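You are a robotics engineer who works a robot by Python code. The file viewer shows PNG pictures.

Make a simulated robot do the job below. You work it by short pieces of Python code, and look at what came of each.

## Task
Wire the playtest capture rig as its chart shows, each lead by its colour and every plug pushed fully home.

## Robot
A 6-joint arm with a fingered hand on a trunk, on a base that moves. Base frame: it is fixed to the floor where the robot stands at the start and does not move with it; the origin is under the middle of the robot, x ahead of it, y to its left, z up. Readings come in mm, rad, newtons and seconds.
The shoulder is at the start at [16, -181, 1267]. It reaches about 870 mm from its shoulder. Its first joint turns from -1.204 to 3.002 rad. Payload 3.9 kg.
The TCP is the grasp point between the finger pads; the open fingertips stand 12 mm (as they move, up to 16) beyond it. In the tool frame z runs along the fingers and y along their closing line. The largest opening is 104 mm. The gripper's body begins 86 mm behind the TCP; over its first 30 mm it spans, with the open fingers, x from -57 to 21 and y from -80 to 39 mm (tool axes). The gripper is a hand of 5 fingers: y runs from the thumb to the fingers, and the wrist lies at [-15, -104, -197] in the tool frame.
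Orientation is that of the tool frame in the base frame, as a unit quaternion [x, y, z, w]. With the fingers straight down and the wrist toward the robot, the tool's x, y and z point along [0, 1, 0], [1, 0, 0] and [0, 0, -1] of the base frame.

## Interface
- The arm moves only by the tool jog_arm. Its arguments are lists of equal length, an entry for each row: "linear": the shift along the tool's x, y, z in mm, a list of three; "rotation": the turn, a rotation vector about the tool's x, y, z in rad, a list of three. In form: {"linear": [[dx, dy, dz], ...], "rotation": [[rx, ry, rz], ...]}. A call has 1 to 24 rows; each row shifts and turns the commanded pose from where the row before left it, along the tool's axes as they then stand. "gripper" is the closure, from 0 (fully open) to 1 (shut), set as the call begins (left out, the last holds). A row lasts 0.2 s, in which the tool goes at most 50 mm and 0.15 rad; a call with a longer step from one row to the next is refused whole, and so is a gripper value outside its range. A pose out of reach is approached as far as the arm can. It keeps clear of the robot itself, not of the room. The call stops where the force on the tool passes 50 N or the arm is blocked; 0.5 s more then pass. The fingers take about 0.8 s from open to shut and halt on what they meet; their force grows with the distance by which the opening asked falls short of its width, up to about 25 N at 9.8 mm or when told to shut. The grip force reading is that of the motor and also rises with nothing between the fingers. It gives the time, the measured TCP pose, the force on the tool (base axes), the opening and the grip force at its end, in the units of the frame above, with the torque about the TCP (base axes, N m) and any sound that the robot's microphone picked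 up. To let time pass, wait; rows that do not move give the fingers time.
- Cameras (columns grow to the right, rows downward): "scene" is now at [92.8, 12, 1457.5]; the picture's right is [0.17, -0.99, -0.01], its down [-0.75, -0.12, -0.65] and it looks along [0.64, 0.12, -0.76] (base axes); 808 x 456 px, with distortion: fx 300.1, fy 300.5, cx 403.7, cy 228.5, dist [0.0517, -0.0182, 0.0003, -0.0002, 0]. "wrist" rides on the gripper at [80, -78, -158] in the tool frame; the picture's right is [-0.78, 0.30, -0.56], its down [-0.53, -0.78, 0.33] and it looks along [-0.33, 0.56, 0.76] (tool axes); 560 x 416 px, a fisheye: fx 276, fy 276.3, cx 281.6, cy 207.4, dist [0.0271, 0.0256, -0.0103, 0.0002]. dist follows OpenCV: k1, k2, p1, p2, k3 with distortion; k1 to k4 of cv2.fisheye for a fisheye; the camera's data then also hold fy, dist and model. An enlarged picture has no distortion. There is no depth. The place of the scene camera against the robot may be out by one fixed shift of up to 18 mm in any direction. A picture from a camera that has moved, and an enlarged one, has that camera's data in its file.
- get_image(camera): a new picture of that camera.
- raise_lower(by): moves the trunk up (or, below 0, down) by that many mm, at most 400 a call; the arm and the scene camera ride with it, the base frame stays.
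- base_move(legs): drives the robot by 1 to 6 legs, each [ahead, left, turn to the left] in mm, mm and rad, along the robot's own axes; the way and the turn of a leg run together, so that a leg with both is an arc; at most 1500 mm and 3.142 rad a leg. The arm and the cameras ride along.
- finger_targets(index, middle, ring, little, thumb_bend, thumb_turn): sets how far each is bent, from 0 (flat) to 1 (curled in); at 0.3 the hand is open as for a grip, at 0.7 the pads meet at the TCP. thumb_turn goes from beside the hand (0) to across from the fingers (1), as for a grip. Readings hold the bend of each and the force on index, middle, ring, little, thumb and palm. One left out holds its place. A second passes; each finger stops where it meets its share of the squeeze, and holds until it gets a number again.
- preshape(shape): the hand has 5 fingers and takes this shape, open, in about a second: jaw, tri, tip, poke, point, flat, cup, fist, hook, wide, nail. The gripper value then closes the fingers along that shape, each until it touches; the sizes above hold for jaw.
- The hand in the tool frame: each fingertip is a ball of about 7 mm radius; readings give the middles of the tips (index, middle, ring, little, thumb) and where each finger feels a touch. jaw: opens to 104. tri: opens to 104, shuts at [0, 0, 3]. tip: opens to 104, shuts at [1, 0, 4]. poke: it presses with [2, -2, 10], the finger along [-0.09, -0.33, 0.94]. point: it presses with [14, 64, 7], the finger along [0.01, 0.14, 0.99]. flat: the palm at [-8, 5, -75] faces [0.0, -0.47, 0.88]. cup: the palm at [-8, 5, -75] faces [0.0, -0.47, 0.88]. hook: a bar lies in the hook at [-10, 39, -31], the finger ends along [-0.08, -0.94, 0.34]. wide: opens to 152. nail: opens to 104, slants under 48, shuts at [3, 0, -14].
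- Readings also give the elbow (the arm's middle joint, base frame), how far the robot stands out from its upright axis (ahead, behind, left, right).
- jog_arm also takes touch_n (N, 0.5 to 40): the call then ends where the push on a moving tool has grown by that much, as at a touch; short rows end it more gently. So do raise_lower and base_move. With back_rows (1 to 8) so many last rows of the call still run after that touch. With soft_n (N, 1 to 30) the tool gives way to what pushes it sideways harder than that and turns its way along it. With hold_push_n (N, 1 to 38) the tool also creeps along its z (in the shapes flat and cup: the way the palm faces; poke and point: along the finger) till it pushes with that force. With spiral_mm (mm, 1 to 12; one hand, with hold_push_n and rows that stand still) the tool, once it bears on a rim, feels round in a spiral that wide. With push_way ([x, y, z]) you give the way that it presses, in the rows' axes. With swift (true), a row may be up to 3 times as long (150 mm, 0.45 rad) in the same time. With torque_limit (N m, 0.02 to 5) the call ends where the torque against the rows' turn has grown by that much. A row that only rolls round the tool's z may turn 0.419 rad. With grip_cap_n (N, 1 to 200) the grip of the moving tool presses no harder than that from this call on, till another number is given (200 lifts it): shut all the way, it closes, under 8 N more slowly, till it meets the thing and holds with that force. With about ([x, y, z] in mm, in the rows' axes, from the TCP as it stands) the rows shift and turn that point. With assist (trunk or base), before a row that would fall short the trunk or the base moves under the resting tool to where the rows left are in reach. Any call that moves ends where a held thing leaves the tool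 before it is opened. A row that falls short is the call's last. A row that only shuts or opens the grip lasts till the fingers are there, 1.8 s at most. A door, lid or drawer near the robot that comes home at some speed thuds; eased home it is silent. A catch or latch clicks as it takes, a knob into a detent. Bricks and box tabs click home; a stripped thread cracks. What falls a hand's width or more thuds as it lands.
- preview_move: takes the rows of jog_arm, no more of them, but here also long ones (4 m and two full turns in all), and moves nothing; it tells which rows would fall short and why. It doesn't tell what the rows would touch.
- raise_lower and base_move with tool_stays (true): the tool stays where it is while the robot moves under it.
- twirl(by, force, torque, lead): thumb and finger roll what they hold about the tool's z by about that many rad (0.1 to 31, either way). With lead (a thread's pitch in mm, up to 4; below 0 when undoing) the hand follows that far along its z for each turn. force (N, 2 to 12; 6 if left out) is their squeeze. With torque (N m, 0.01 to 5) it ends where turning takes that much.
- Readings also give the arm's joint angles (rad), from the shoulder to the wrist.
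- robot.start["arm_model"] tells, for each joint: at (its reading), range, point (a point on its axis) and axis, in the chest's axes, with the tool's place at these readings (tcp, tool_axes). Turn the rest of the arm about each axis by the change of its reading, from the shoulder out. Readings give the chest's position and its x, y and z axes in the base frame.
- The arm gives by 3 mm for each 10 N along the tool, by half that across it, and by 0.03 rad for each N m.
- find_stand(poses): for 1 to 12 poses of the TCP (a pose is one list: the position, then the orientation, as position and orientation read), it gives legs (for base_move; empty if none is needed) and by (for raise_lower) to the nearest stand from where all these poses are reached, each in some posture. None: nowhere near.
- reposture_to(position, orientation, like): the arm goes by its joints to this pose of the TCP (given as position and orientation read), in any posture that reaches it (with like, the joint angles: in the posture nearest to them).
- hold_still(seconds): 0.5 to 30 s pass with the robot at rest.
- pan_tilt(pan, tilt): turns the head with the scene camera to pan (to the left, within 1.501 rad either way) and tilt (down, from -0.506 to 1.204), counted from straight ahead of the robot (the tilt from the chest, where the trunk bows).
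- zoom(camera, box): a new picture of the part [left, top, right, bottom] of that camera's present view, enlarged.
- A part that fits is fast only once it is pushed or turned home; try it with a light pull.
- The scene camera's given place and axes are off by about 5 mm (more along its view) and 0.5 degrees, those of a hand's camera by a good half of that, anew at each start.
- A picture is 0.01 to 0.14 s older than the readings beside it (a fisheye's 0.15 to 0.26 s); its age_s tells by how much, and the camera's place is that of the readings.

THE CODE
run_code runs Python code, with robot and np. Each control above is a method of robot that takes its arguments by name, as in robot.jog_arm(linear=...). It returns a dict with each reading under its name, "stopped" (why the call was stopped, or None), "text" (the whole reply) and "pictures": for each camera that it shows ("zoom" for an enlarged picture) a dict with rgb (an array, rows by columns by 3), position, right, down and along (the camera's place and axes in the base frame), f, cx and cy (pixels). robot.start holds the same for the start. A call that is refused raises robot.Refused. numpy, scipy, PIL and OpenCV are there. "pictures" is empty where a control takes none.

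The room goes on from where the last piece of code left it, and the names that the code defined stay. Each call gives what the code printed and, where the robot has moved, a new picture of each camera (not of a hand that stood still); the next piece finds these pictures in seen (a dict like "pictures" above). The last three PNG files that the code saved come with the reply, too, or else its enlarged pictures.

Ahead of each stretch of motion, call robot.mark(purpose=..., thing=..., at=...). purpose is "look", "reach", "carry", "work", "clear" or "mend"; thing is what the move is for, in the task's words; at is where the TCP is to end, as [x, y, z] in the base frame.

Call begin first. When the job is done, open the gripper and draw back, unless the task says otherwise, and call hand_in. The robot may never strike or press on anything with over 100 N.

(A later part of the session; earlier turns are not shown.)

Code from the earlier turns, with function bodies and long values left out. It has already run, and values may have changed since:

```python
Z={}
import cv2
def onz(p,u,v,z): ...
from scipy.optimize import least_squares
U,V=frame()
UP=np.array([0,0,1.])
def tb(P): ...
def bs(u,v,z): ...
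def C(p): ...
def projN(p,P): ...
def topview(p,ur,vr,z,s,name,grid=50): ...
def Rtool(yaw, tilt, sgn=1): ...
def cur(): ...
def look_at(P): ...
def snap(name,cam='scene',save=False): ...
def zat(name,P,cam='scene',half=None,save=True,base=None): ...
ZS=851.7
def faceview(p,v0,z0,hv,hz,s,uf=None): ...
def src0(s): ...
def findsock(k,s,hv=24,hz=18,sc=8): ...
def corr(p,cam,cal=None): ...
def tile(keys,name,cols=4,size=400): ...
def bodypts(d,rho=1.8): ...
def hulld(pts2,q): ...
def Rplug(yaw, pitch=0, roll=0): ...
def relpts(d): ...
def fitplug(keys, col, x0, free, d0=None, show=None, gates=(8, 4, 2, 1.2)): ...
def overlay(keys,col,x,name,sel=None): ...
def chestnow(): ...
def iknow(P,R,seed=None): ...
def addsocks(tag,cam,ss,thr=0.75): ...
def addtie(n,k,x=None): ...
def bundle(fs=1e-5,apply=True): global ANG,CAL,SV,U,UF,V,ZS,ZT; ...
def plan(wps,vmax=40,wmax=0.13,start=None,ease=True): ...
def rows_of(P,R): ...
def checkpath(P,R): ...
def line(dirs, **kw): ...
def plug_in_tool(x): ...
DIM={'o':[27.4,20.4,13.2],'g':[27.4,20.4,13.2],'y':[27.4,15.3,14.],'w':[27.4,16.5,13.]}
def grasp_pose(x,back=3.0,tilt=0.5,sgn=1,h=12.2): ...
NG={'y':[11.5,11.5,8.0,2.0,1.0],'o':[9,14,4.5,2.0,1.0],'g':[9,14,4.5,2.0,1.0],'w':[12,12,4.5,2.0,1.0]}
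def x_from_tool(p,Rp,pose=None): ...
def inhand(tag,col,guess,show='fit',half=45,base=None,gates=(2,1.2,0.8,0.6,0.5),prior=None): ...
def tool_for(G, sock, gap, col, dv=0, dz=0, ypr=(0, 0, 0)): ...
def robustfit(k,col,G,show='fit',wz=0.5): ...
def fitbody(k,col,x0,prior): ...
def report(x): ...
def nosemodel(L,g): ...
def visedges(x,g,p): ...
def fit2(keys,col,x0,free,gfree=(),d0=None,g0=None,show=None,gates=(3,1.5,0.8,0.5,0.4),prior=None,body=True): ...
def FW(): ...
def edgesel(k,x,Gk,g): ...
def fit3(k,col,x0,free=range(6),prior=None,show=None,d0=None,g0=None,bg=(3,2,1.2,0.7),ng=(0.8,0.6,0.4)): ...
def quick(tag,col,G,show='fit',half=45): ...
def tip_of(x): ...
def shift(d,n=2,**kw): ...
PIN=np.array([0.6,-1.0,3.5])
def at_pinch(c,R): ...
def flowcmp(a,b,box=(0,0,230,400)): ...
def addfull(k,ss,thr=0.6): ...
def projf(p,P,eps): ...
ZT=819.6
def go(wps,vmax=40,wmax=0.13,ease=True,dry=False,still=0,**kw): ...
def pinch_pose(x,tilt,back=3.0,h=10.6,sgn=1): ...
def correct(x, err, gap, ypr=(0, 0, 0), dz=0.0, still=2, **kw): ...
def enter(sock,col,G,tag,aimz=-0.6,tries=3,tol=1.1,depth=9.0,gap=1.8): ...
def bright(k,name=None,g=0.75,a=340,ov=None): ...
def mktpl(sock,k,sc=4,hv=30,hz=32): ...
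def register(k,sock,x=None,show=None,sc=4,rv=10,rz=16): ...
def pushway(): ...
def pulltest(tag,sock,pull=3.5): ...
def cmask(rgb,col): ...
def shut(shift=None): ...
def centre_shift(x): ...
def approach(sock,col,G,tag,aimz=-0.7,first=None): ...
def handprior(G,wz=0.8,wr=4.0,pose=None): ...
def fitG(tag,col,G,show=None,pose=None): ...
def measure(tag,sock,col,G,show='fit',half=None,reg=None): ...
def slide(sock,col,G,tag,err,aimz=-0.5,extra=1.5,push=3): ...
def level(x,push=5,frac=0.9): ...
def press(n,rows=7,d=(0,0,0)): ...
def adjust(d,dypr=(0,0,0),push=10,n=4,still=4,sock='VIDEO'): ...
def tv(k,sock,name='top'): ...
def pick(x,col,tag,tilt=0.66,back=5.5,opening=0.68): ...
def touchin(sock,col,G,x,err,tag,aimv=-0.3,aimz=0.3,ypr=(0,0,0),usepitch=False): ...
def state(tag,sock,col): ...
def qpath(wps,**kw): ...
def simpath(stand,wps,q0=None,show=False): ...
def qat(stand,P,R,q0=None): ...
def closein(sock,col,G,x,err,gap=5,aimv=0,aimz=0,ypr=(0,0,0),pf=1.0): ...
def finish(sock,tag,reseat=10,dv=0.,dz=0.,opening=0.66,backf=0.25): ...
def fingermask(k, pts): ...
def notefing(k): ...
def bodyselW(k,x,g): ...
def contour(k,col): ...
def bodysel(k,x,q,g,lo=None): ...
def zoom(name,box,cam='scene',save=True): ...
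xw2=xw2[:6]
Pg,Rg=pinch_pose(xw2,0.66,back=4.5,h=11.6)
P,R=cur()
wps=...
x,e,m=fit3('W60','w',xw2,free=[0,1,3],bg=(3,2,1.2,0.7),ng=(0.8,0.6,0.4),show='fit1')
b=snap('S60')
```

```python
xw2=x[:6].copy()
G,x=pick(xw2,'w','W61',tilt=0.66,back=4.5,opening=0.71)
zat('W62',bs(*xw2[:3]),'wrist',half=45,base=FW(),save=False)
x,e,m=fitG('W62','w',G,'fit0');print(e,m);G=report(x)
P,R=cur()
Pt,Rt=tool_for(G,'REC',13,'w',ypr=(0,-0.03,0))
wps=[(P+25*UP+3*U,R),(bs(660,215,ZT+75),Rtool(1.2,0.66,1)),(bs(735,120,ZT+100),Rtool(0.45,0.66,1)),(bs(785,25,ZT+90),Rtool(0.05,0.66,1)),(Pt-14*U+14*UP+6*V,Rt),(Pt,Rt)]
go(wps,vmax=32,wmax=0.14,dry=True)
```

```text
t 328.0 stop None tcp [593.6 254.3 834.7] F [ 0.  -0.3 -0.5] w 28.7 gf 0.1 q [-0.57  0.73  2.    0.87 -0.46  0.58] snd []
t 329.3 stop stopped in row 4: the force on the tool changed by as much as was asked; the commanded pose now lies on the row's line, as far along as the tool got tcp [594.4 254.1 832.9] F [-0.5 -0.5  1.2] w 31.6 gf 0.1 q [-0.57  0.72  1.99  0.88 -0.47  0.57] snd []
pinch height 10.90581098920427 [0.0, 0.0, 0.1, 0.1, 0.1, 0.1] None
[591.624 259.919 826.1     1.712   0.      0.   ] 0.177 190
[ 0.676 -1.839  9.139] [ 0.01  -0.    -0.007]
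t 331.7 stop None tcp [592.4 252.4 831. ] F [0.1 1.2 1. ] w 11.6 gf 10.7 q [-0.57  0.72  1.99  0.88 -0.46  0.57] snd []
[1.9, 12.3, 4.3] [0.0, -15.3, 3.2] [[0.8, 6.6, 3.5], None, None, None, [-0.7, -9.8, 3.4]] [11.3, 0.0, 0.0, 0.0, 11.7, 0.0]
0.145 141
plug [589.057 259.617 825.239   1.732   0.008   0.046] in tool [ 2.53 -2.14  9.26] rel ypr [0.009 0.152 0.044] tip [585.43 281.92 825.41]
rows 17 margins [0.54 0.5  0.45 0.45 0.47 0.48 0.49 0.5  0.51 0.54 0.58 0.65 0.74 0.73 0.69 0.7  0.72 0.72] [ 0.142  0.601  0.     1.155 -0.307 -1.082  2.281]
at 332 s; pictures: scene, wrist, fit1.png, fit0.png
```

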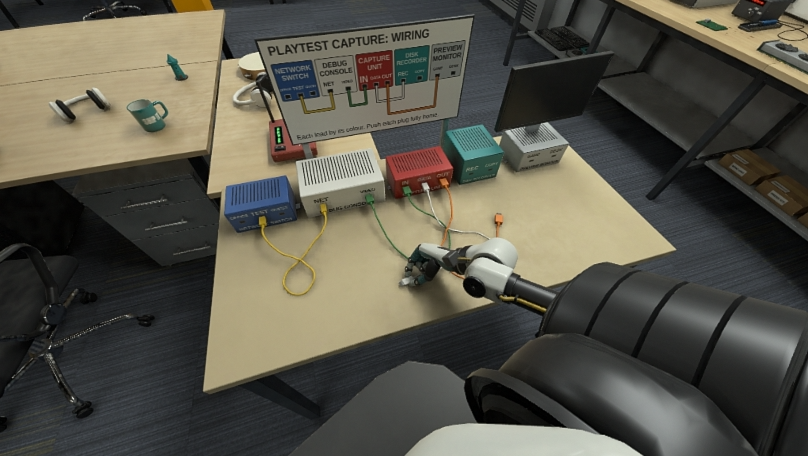

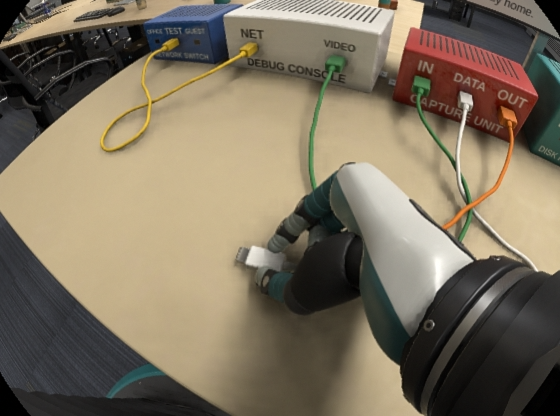

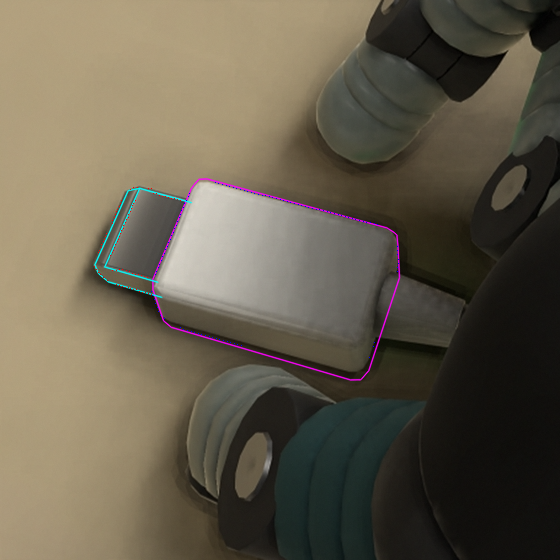

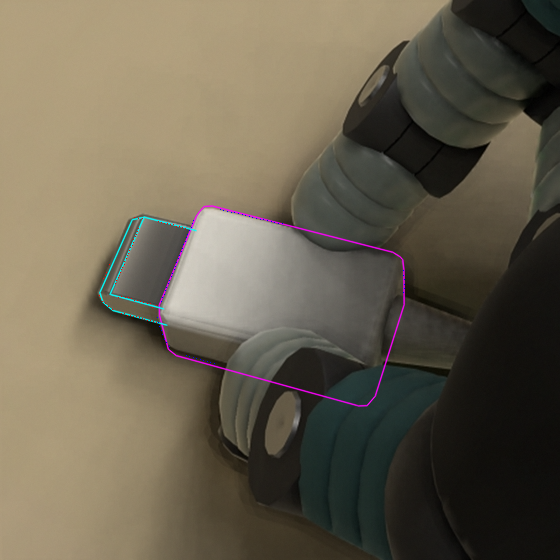

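```python
robot.mark(purpose='carry',thing='white plug w2 to REC',at=Pt.tolist())
r=go(wps,vmax=32,wmax=0.14,still=2)
G,x,err=measure('R1','REC','w',G,'fit1',reg=None)
if abs(err[1])<6 and abs(err[2])<8 and err[0]<-7 and np.abs(x[3:6]).max()<0.25:
    r=closein('REC','w',G,x,err,gap=4.0,aimv=-0.2,aimz=0.8,ypr=(-0.01,0,0),pf=0.6)
    G,x,err=measure('R2','REC','w',G,'fit0',reg='reg')
```

```text
t 334.0 stop stopped in row 10: the held thing left the tool; the commanded pose is now the measured one tcp [694.9 176.4 910.7] F [ 0.1 -0.6 -0.5] w 0.3 gf 10.1 q [-0.47  0.68  2.02 -0.15 -0.86  1.96] snd []
0.0 6 plug [696.264 185.486 905.01    0.941   0.015   0.049] in tool [ 2.5  -5.02  9.26] rel ypr [0.1   0.152 0.059] tip [709.57 203.75 905.35]
face 0.86 dv,dz 0.2 -0.76  at ZS: du,dv [-0.85  0.96] TIP - SOCKET [-155.32  229.92   44.45] ypr [0.941 0.015 0.049] grip 10.1
at 334 s; pictures: scene, wrist, fit1.png
```

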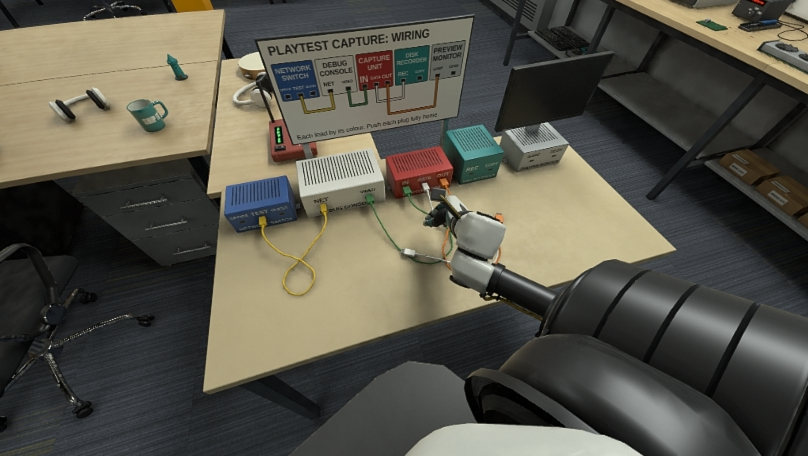

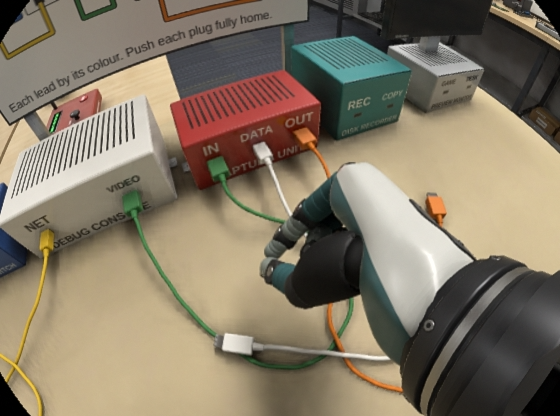

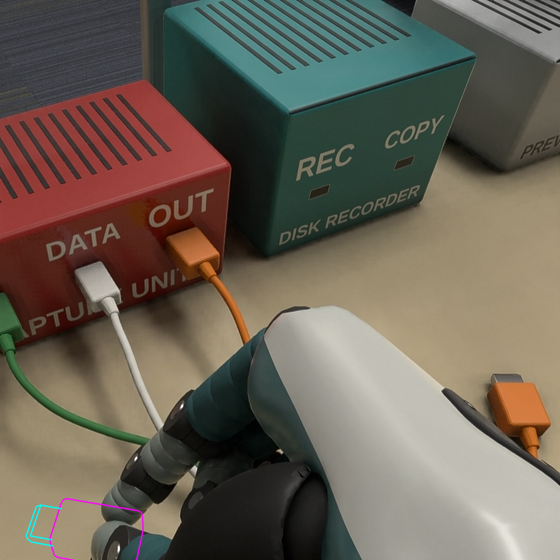

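```python
print(r['text'][:600])
b=snap('S63');zat('S63a',bs(650,240,ZT+6),'scene',half=40,base=b)
w=snap('W63','wrist')
c0=tb(onz(C(w),236,344,ZT+12));print(c0)
zat('W63a',bs(*c0),'wrist',half=45,base=w)
topview('W63',(570,720),(130,330),ZT+10,5,'tv',grid=10)
```

```text
time_s: 334.0
position: [654.7, 292.2, 910.7]
orientation: [0.827, 0.458, 0.285, -0.162]
wrist_force: [0.2, -0.6, -0.5]
torque: [-0.01, 0.03, 0.01]
width: 0.3
finger_force: 10.1
shape: tip
bend: [0.69, 0.93, 0.95, 0.96, 0.7, 1.0]
finger forces: [0.0, 0.0, 0.1, 0.0, 0.1, 0.1]
fingertips: [[0.7, 7.4, 3.6], [-9.4, -3.8, -46.7], [-25.3, -7.4, -56.6], [-35.9, -7.7, -62.1], [0.5, -8.2, 2.9]]
joint angles: [-0.473, 0.675, 0.0, 2.021, -0.147, -0.86, 1.96]
elbow: [249.4, 51.8, 1075.7]
joints allow a turn about the tool's z of: [1.571, -0.524]
trunk travel left (down, up): [-420.0, 37.0]
robot x, y, hea
[664.192 234.711 831.6  ]
at 334 s; pictures: S63a.png, W63a.png, tv.png
```

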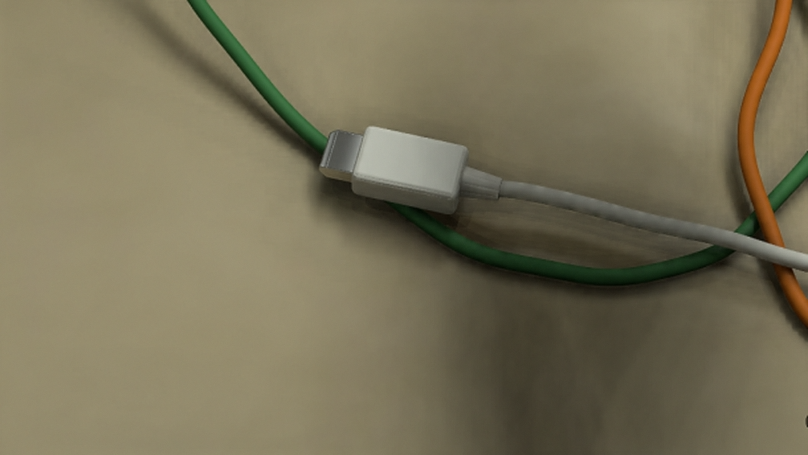

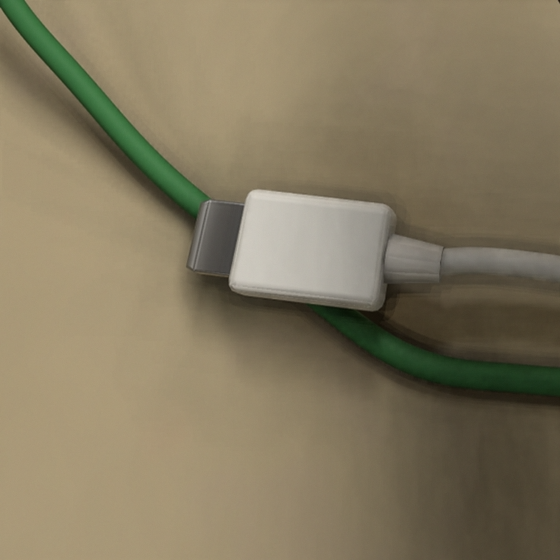

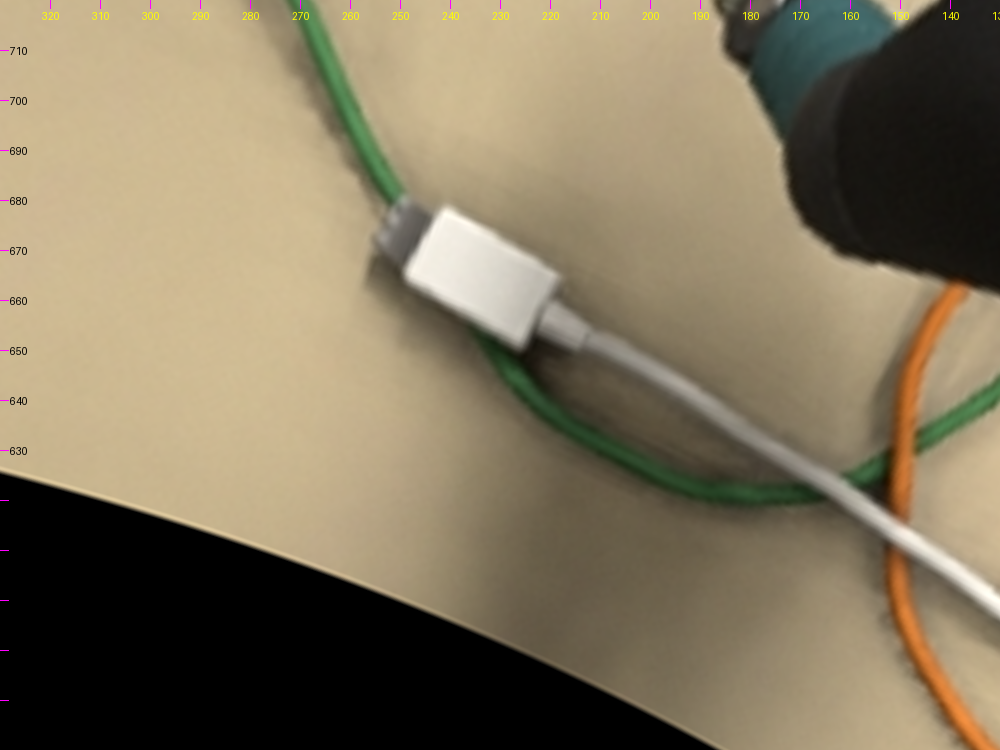

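```python
def fit2v(ks,col,x0,bg=(3,2,1.2,0.7),ng=(0.8,0.6,0.4),show=None):
    x=np.r_[x0[:6],DIM[col],NG[col]].astype(float)
    Gk={k:np.sqrt(cv2.GaussianBlur(Z[k]['rgb'].astype(np.float32),(0,0),1.0)+4) for k in ks};qs={k:contour(k,col) for k in ks}
    for st_,g in [(0,g) for g in bg]+[(1,g) for g in ng]:
        D=[(C(k),bodysel(k,x,qs[k],g if st_==0 else 0.45),edgesel(k,x,Gk[k],g) if st_ else np.zeros((0,4))) for k in ks]
        def f(y):
            Rr=Rplug(*y[3:6]);r=[]
            for i,(p,sel,ed) in enumerate(D):
                c=bs(*y[:3]);sc=abs((c-p['position'])@p['along'])/p['f']
                if i: c=c+p['right']*y[6]+p['down']*y[7]
                r.append((hulld(projN(p,c+bodypts(x[6:9])@Rr.T),sel)+.5)*sc)
                if len(ed):
                    Vv=projN(p,c+nosemodel(x[6],x[9:])@Rr.T);A=Vv[ed[:,0].astype(int)];d=Vv[ed[:,1].astype(int)]-A;d/=np.linalg.norm(d,axis=1,keepdims=True);w=ed[:,2:]-A
                    r.append((d[:,0]*w[:,1]-d[:,1]*w[:,0])*sc)
            r.append(y[6:8]*1.0);r.append(y[4:6]*1.0)
            return np.concatenate(r)
        s=least_squares(f,np.r_[x[:6],0,0],loss='soft_l1',f_scale=0.15,x_scale=[1,1,1,.05,.05,.05,1,1],max_nfev=15);x[:6]=s.x[:6]
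    return x,s
for k,z0 in [('W63a',10),('S63a',10)]:
    c=tb(onz(C(k),*( (312,250) if k[0]=='W' else (410,168)),ZT+z0))
    x,e,m=fit3(k,'w',[c[0],c[1],ZT+z0,0.98,0,0],free=[0,1,3,4,5],bg=(3,2,1.2,0.7),ng=(0.8,0.6,0.4),show='f'+k,prior=lambda x:x[4:6]*0.5);print(k,x[:6],e,m)
    if k[0]=='W': xa=x
    else: xb=x
oa=C('W63a')['position'];ob=C('S63a')['position'];da=bs(*xa[:3])-oa;db=bs(*xb[:3])-ob
t=np.linalg.lstsq(np.array([da,-db]).T,ob-oa,rcond=None)[0];print(tb(oa+t[0]*da),tb(ob+t[1]*db))
```

```text
W63a [663.369 233.005 829.6     1.035   0.051   0.022] 0.12 219
S63a [663.655 233.351 829.6     1.043   0.037  -0.163] 0.2 227
[663.392 233.019 829.491] [663.663 233.348 829.587]
at 334 s; pictures: fW63a.png, fS63a.png
```

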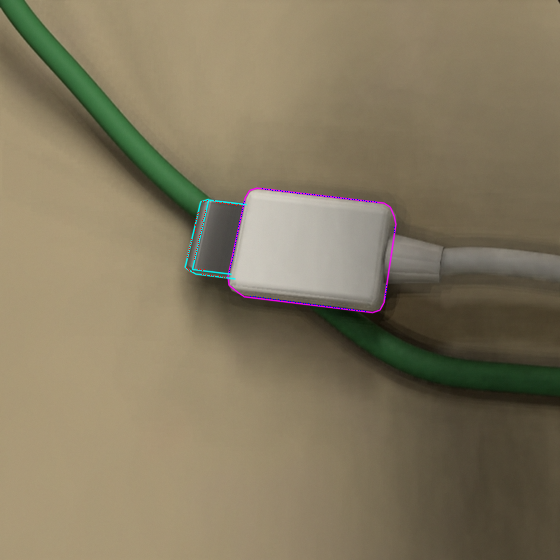

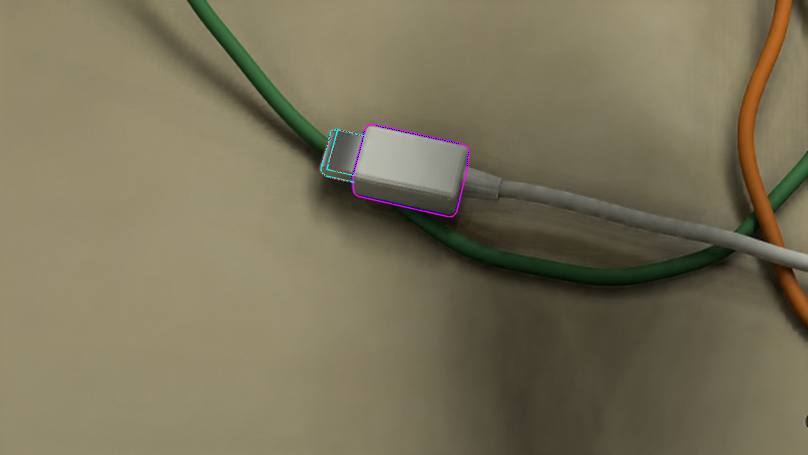

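```python
xw2=np.array([663.5,233.2,829.6,1.04,0.04,-0.1])
Pg,Rg=pinch_pose(xw2,0.66,back=4.0,h=12.3)
robot.mark(purpose='mend',thing='white plug w2, slipped from the fingers',at=Pg.tolist())
r=go([(Pg+50*UP+8*U-12*V,Rg),(Pg+24*UP,Rg)],vmax=25,gripper=0.70,still=2)
zat('W64',bs(*xw2[:3]),'wrist',half=45,base=FW(),save=False)
x,e,m=fit3('W64','w',xw2,free=[0,1,3,4,5],bg=(3,2,1.2,0.7),ng=(0.8,0.6,0.4),show='fit0',prior=lambda x:(x[4:6]-[0.04,-0.12])*2);print(x[:6],e,m)
assert np.linalg.norm(x[:2]-xw2[:2])<4
xw2=x[:6].copy()
Pg,Rg=pinch_pose(xw2,0.66,back=4.0,h=12.5)
r=go([(Pg+10*UP,Rg),(Pg,Rg)],vmax=10)
r=line([-0.7*UP]*3,touch_n=1.5);P,R=cur();print('pinch height',(P+R@PIN)[2]-ZT,r['finger forces'],r.get('touch'))
if not r['stopped']: line([0*UP]*2)
zat('W65',bs(*xw2[:3]),'wrist',half=45,base=FW(),save=False)
x,e,m=fit3('W65','w',xw2,free=[0,1,3,4,5],bg=(3,2,1.2,0.7),ng=(0.8,0.6,0.4),show='fit1',prior=lambda x:(x[4:6]-[0.04,-0.12])*2);print(x[:6],e,m,plug_in_tool(x)[0])
```

```text
t 335.6 stop None tcp [661.6 226.6 855.4] F [-0.6  0.2 -0.1] w 30.5 gf 0.0 q [-0.45  0.44  1.95 -0.12 -0.68  1.58] snd []
[662.936 233.178 829.6     1.024   0.031  -0.042] 0.171 171
t 336.9 stop None tcp [659.8 227.6 835.6] F [-0.9 -0.5  0.2] w 30.5 gf 0.1 q [-0.44  0.39  1.88 -0.15 -0.63  1.58] snd []
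t 337.9 stop None tcp [661.5 227.3 834.5] F [-0.4 -0.8 -0.3] w 30.5 gf 0.1 q [-0.44  0.39  1.87 -0.15 -0.62  1.58] snd []
pinch height 12.513050803758233 [0.1, 0.0, 0.0, 0.0, 0.0, 0.0] None
t 338.3 stop None tcp [661.5 227.2 834.5] F [ 0.7 -0.2 -0.7] w 30.5 gf 0.0 q [-0.44  0.39  1.87 -0.15 -0.62  1.58] snd []
[664.932 233.546 829.6     1.038   0.044  -0.127] 0.148 221 [ 2.674 -0.28   8.294]
at 338 s; pictures: scene, wrist, fit0.png, fit1.png
```

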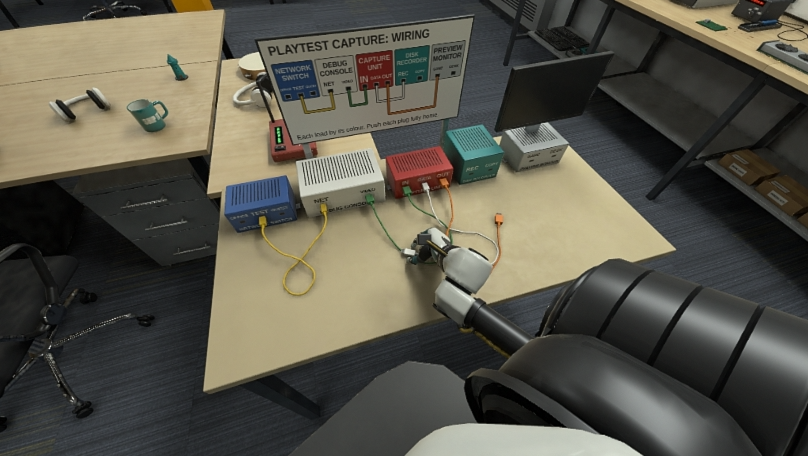

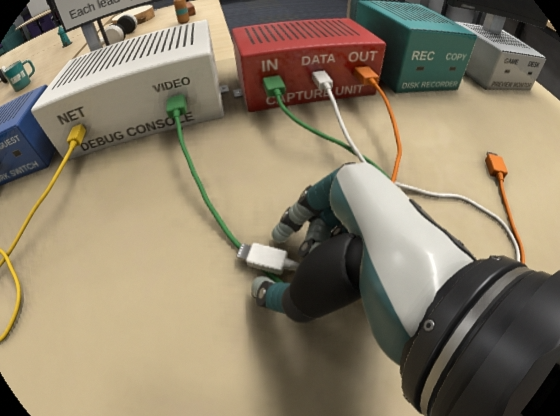

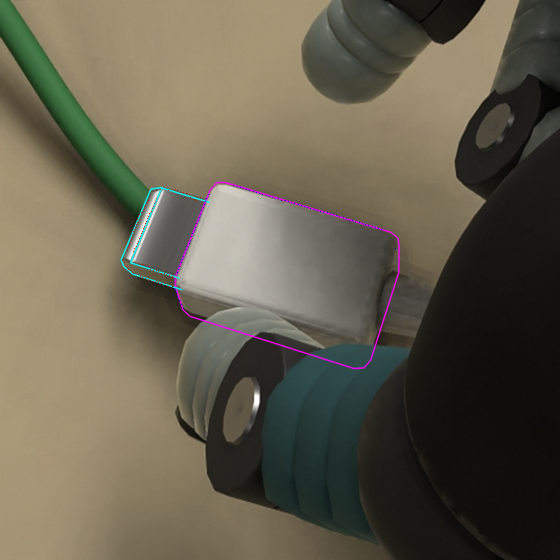

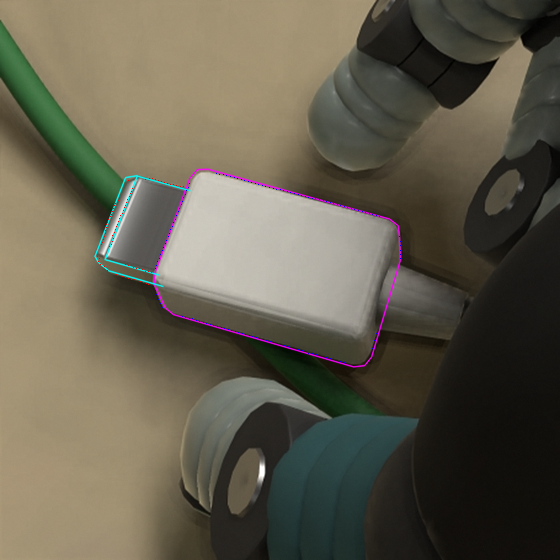

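```python
r=line([-0.9*UP]*2,touch_n=1.5)
p,Rp=plug_in_tool(x);print(p)
shut(None)
G=(np.array([p[0],-1.5,p[2]]),Rp)
zat('W66',bs(*xw2[:3]),'wrist',half=45,base=FW(),save=False)
x,e,m=fitG('W66','w',G,'fit0');print(e,m);G=report(x)
b=snap('S66');zat('S66a',bs(660,230,ZT+10),'scene',half=25,base=b)
```

```text
t 339.2 stop None tcp [661.3 227.4 833.1] F [-0.3 -0.   0.3] w 30.5 gf 0.0 q [-0.44  0.38  1.87 -0.16 -0.62  1.57] snd []
[ 3.444 -0.026  7.118]
t 341.5 stop None tcp [661.3 227.7 833.1] F [-0.3 -0.2  0.2] w 13.4 gf 11.6 q [-0.44  0.38  1.87 -0.16 -0.62  1.57] snd []
[2.3, 11.4, 3.8] [0.2, -15.1, 2.9] [[1.3, 7.7, 4.4], None, None, None, [1.1, -9.8, 2.8]] [9.6, 0.0, 0.0, 0.0, 9.7, 0.0]
0.156 156
plug [662.577 234.965 830.073   1.093   0.016  -0.094] in tool [ 3.62 -2.61  6.66] rel ypr [ 0.062  0.146 -0.087] tip [672.97 255.03 830.43]
at 342 s; pictures: scene, wrist, fit0.png, S66a.png
```

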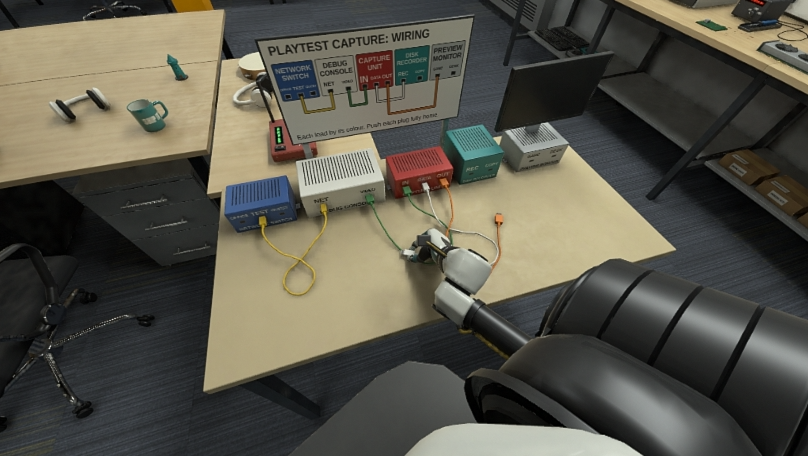

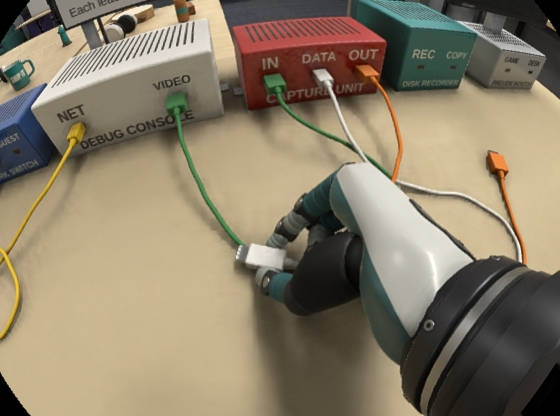

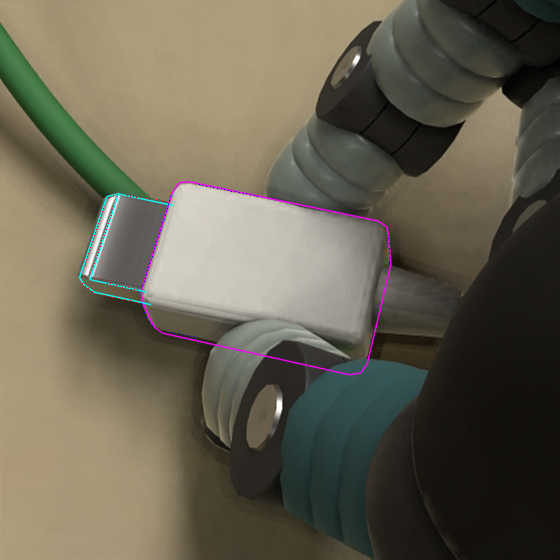

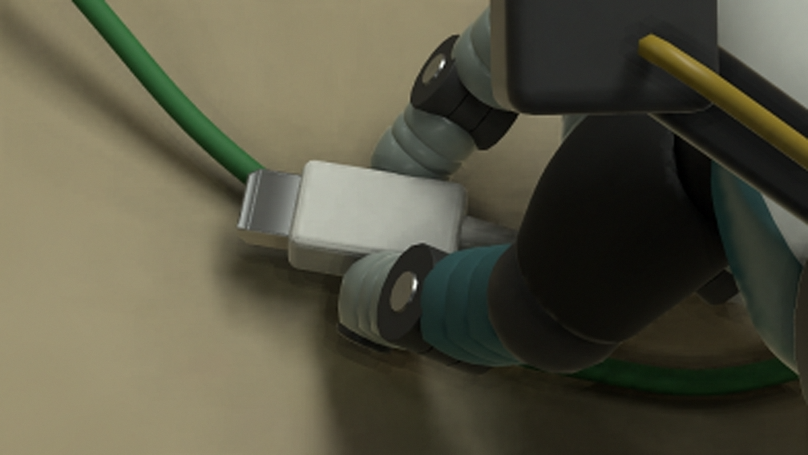

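```python
P,R=cur()
Pt,Rt=tool_for(G,'REC',13,'w',ypr=(0,-0.03,0))
wps=[(P+22*UP+4*U,R),(bs(725,200,ZT+72),Rtool(0.6,0.66,1)),(bs(778,110,ZT+85),Rtool(0.15,0.66,1)),(bs(795,20,ZT+78),Rtool(-0.02,0.66,1)),(Pt-10*U+10*UP+5*V,Rt),(Pt,Rt)]
robot.mark(purpose='carry',thing='white plug w2 to REC',at=Pt.tolist())
r=go(wps,vmax=24,wmax=0.11,still=2)
assert not r['stopped']
G,x,err=measure('R1','REC','w',G,'fit1',reg=None)
if abs(err[1])<6 and abs(err[2])<8 and err[0]<-7 and np.abs(x[3:6]).max()<0.25:
    r=closein('REC','w',G,x,err,gap=4.0,aimv=-0.2,aimz=0.5,ypr=(-0.01,0,0),pf=0.6)
    G,x,err=measure('R2','REC','w',G,'fit0',reg='reg')
```

```text
t 346.5 stop None tcp [819.3 -28.4 863.9] F [ 0.4  0.2 -0.6] w 11.8 gf 10.9 q [ 0.13  0.64  1.22 -0.15 -1.14  2.32] snd []
0.118 150 plug [825.312 -25.214 860.156  -0.036   0.073   0.099] in tool [ 2.33 -3.3   6.61] rel ypr [0.043 0.048 0.018] tip [847.84 -26.02 861.8 ]
face 0.88 dv,dz -1.37 -3.63  at ZS: du,dv [-1.31 -0.12] TIP - SOCKET [-16.58   1.23   0.9 ] ypr [-0.036  0.073  0.099] grip 10.9
t 347.6 stop None tcp [833.9 -30.7 867.5] F [ 0.1  0.6 -0.3] w 11.8 gf 11.2 q [ 0.22  0.59  1.11 -0.26 -1.15  2.23] snd []
0.117 151 plug [839.594 -27.691 863.238  -0.032   0.05    0.014] in tool [ 2.37 -3.39  6.57] rel ypr [0.019 0.026 0.028] tip [862.15 -28.41 864.36]
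face 0.79 dv,dz -0.67 -0.87  at ZS: du,dv [-0.23 -0.29] TIP - SOCKET [-3.35 -0.99  3.45] ypr [-0.032  0.05   0.014] grip 11.2
at 348 s; pictures: scene, wrist, fit1.png, fit0.png, reg.png
```

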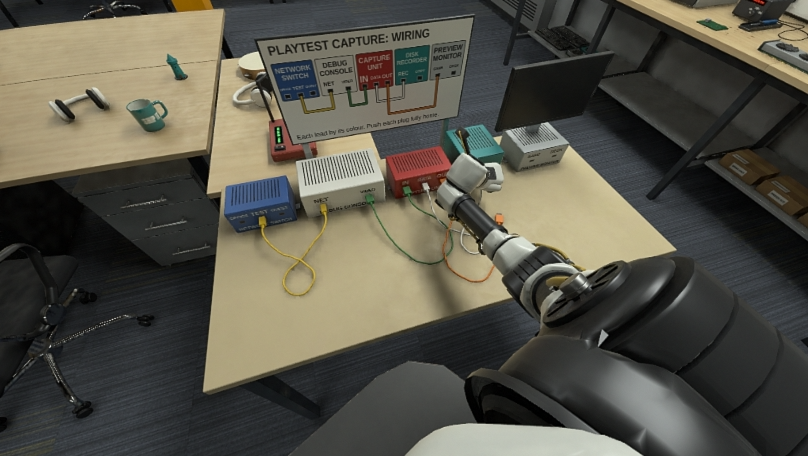

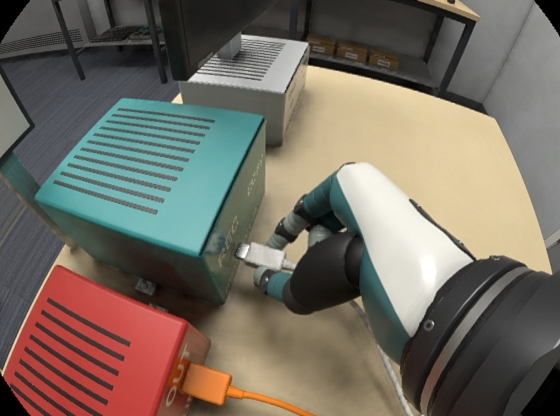

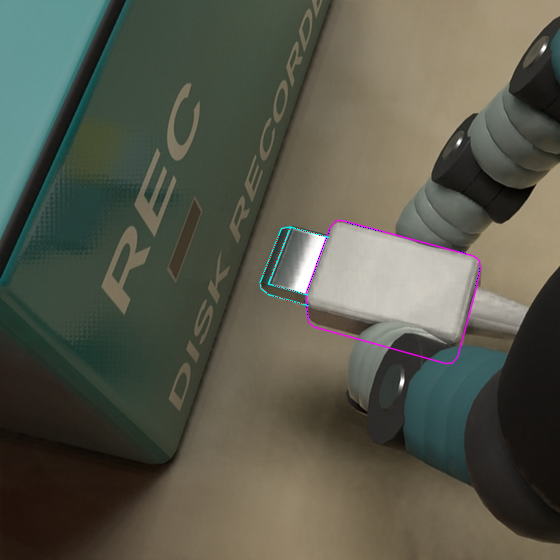

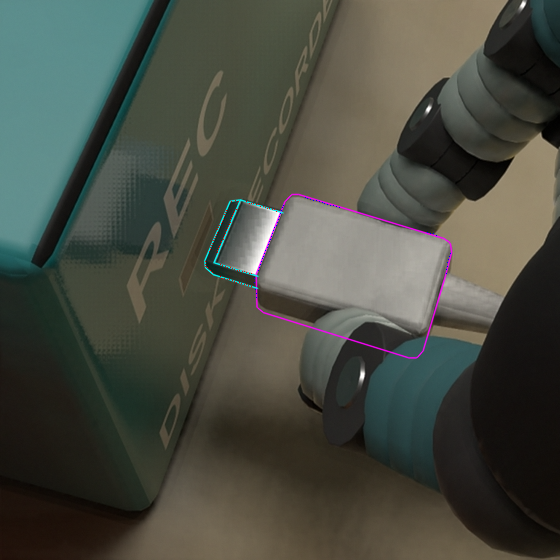

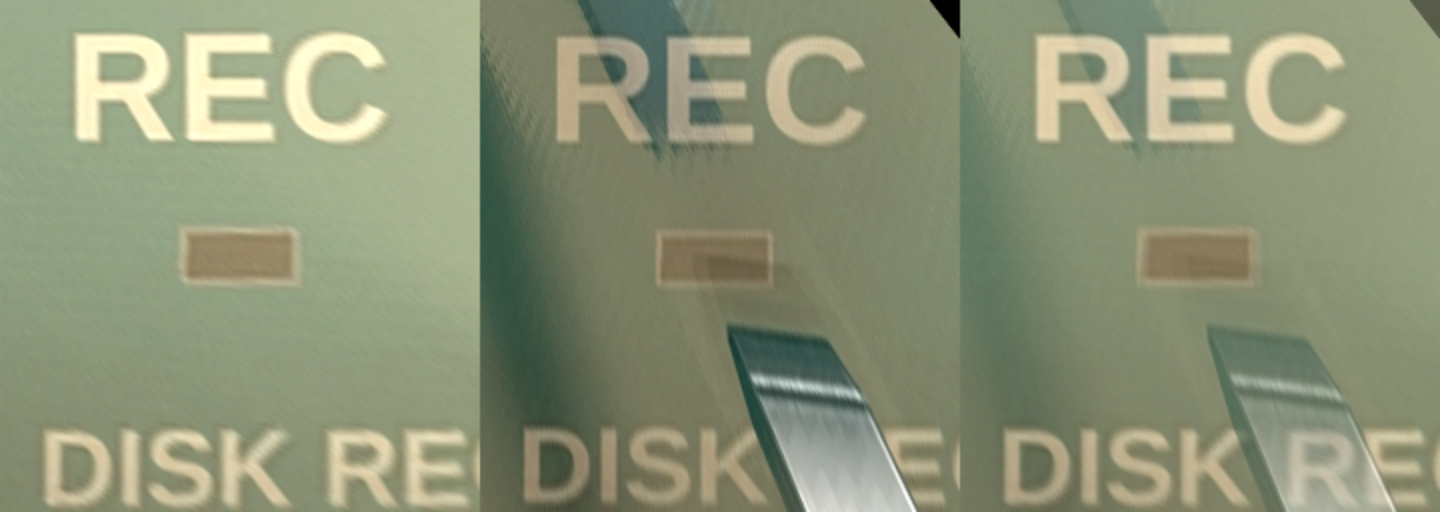

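```python
robot.mark(purpose='work',thing='white plug into REC',at=(cur()[0]+13*U-2.6*UP).tolist())
r=closein('REC','w',G,x,np.array([-3.35,-1.4,2.7]),gap=2.2,aimv=0,aimz=0,ypr=(-0.015,0.02,0.0))
G,x,err=measure('R3','REC','w',G,'fit0',reg='reg')
```

```text
t 349.0 stop None tcp [833.7 -28.5 865. ] F [ 0.4 -1.   0.2] w 11.7 gf 10.7 q [ 0.24  0.59  1.09 -0.27 -1.14  2.19] snd []
0.115 154 plug [841.499 -24.995 861.489  -0.035   0.029   0.022] in tool [ 4.78 -3.83  6.87] rel ypr [-0.004  0.015  0.05 ] tip [864.08 -25.79 862.15]
face 0.58 dv,dz 1.92 2.27  at ZS: du,dv [0.54 0.88] TIP - SOCKET [-2.19  0.46  1.24] ypr [-0.035  0.029  0.022] grip 10.7
at 349 s; pictures: scene, wrist, fit0.png, reg.png
```

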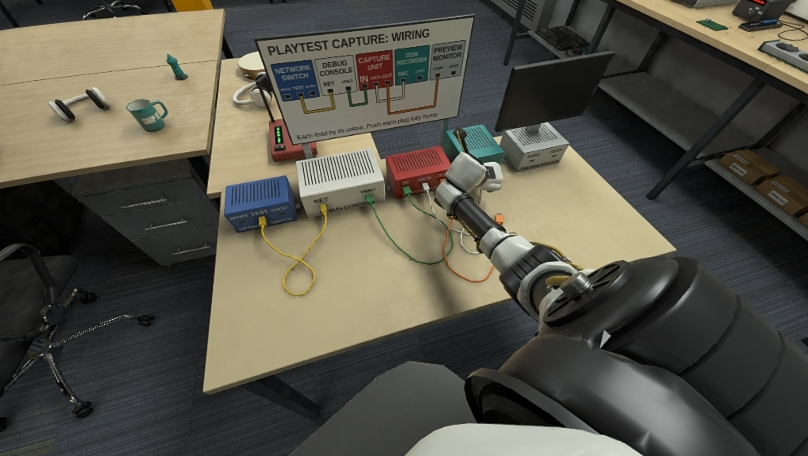

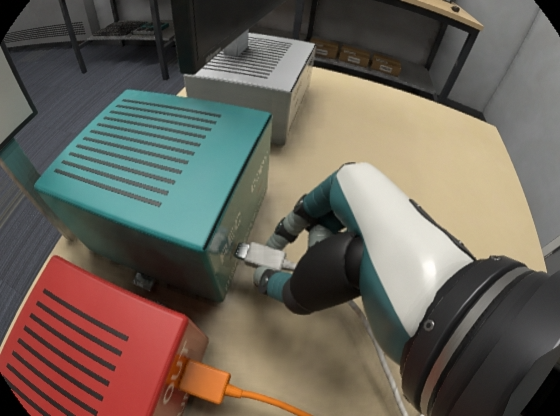

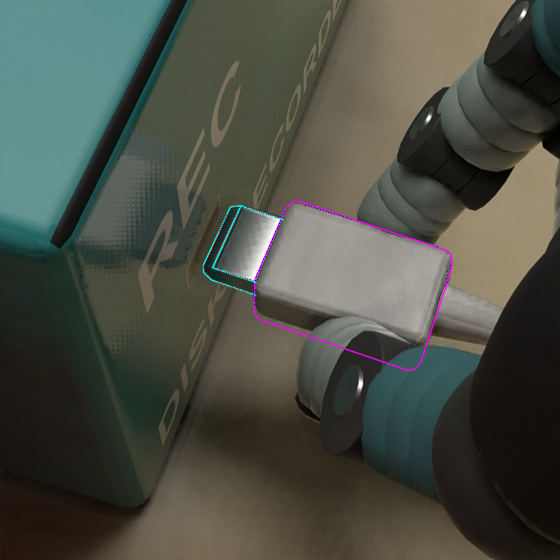

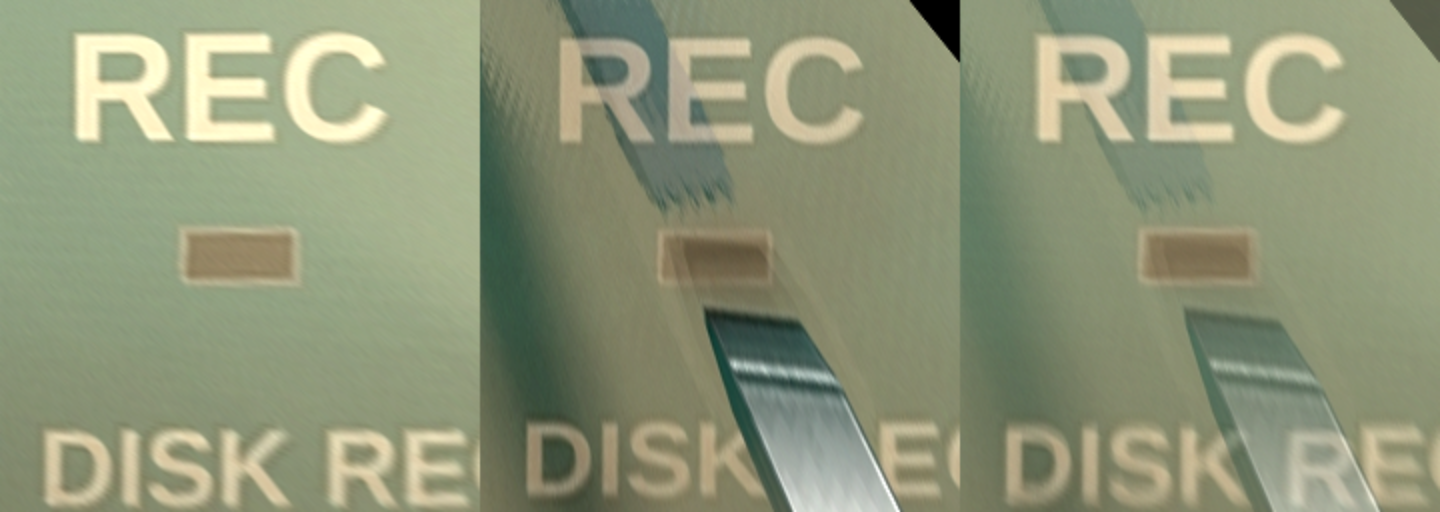

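```python
r=line([0.9*U+0.15*V]*2+[0.9*U]*6+[0*UP]*2,touch_n=2.5)
G1,x,err=measure('R4','REC','w',G,'fit0',reg='reg')
```

```text
t 350.9 stop stopped in row 6: the force on the tool changed by as much as was asked; the commanded pose now lies on the row's line, as far along as the tool got tcp [835.6 -31.9 862. ] F [-2.4  1.  -0.6] w 12.2 gf 14.9 q [ 0.25  0.58  1.06 -0.27 -1.13  2.18] snd []
0.115 155 plug [844.369 -29.095 859.537   0.057   0.048  -0.005] in tool [ 6.21 -3.21  6.53] rel ypr [ 0.089 -0.007  0.027] tip [866.91 -27.82 860.62]
face 0.47 dv,dz 2.75 5.39  at ZS: du,dv [1.24 0.32] TIP - SOCKET [-0.06 -1.01 -0.28] ypr [ 0.057  0.048 -0.005] grip 14.9
at 351 s; pictures: scene, wrist, fit0.png, reg.png
```

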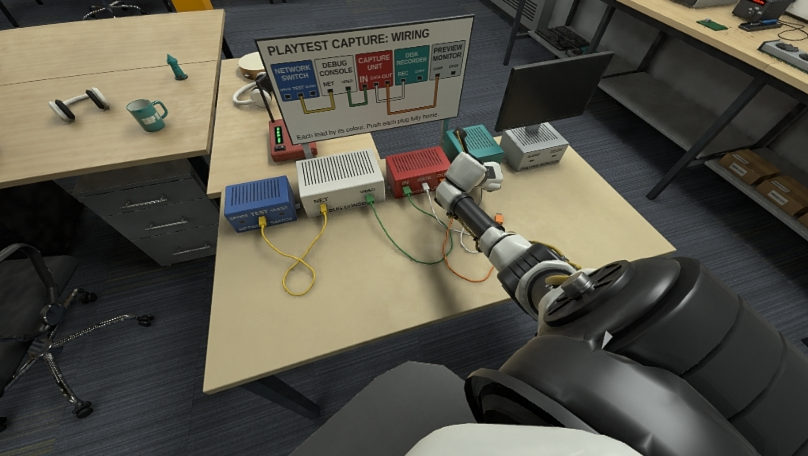

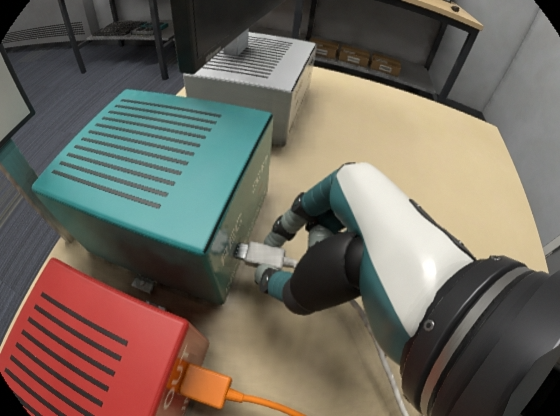

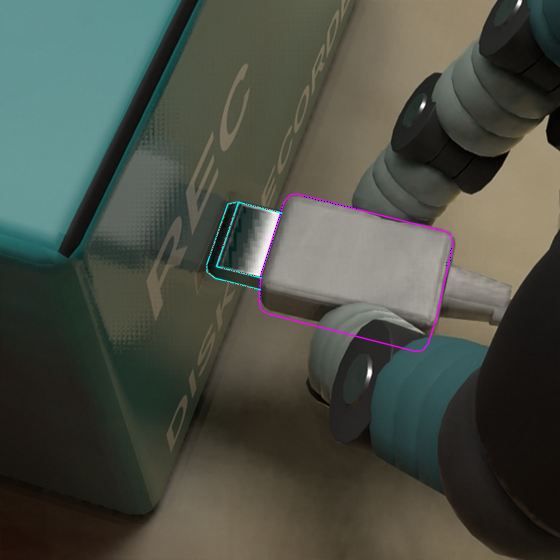

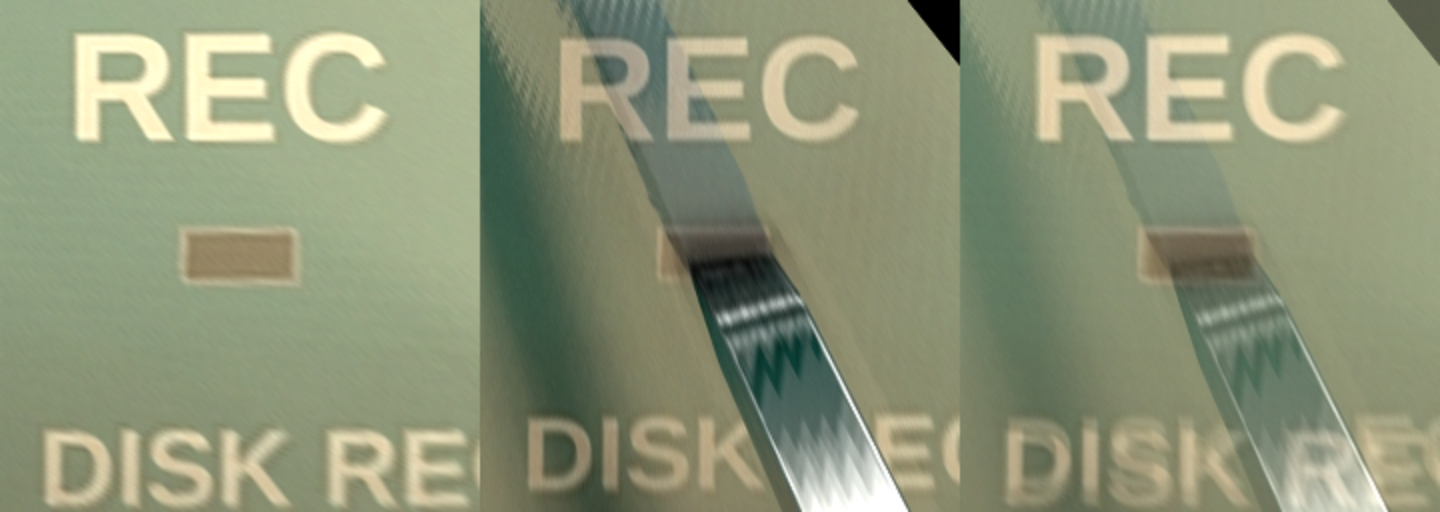

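```python
robot.mark(purpose='mend',thing='white plug into REC',at=(cur()[0]+bs(-2,3.2,1.5)).tolist())
r=line([bs(-1.6,0.8,0.4),bs(-0.6,2.4,1.1)]+[0*UP]*2)
G,x,err=measure('R5','REC','w',G,'fit0',reg='reg')
```

```text
t 352.0 stop None tcp [834.3 -28.3 864.2] F [ 0.2 -0.3 -0.2] w 12.1 gf 11.9 q [ 0.24  0.58  1.09 -0.27 -1.14  2.19] snd []
0.122 150 plug [841.425 -26.244 860.356  -0.073   0.043   0.09 ] in tool [ 4.08 -2.35  6.91] rel ypr [-0.043  0.005  0.115] tip [863.94 -27.89 861.32]
face 0.75 dv,dz -0.47 -0.44  at ZS: du,dv [-0.1  -0.26] TIP - SOCKET [-1.68 -0.5   0.42] ypr [-0.073  0.043  0.09 ] grip 11.9
at 352 s; pictures: scene, wrist, fit0.png, reg.png
```

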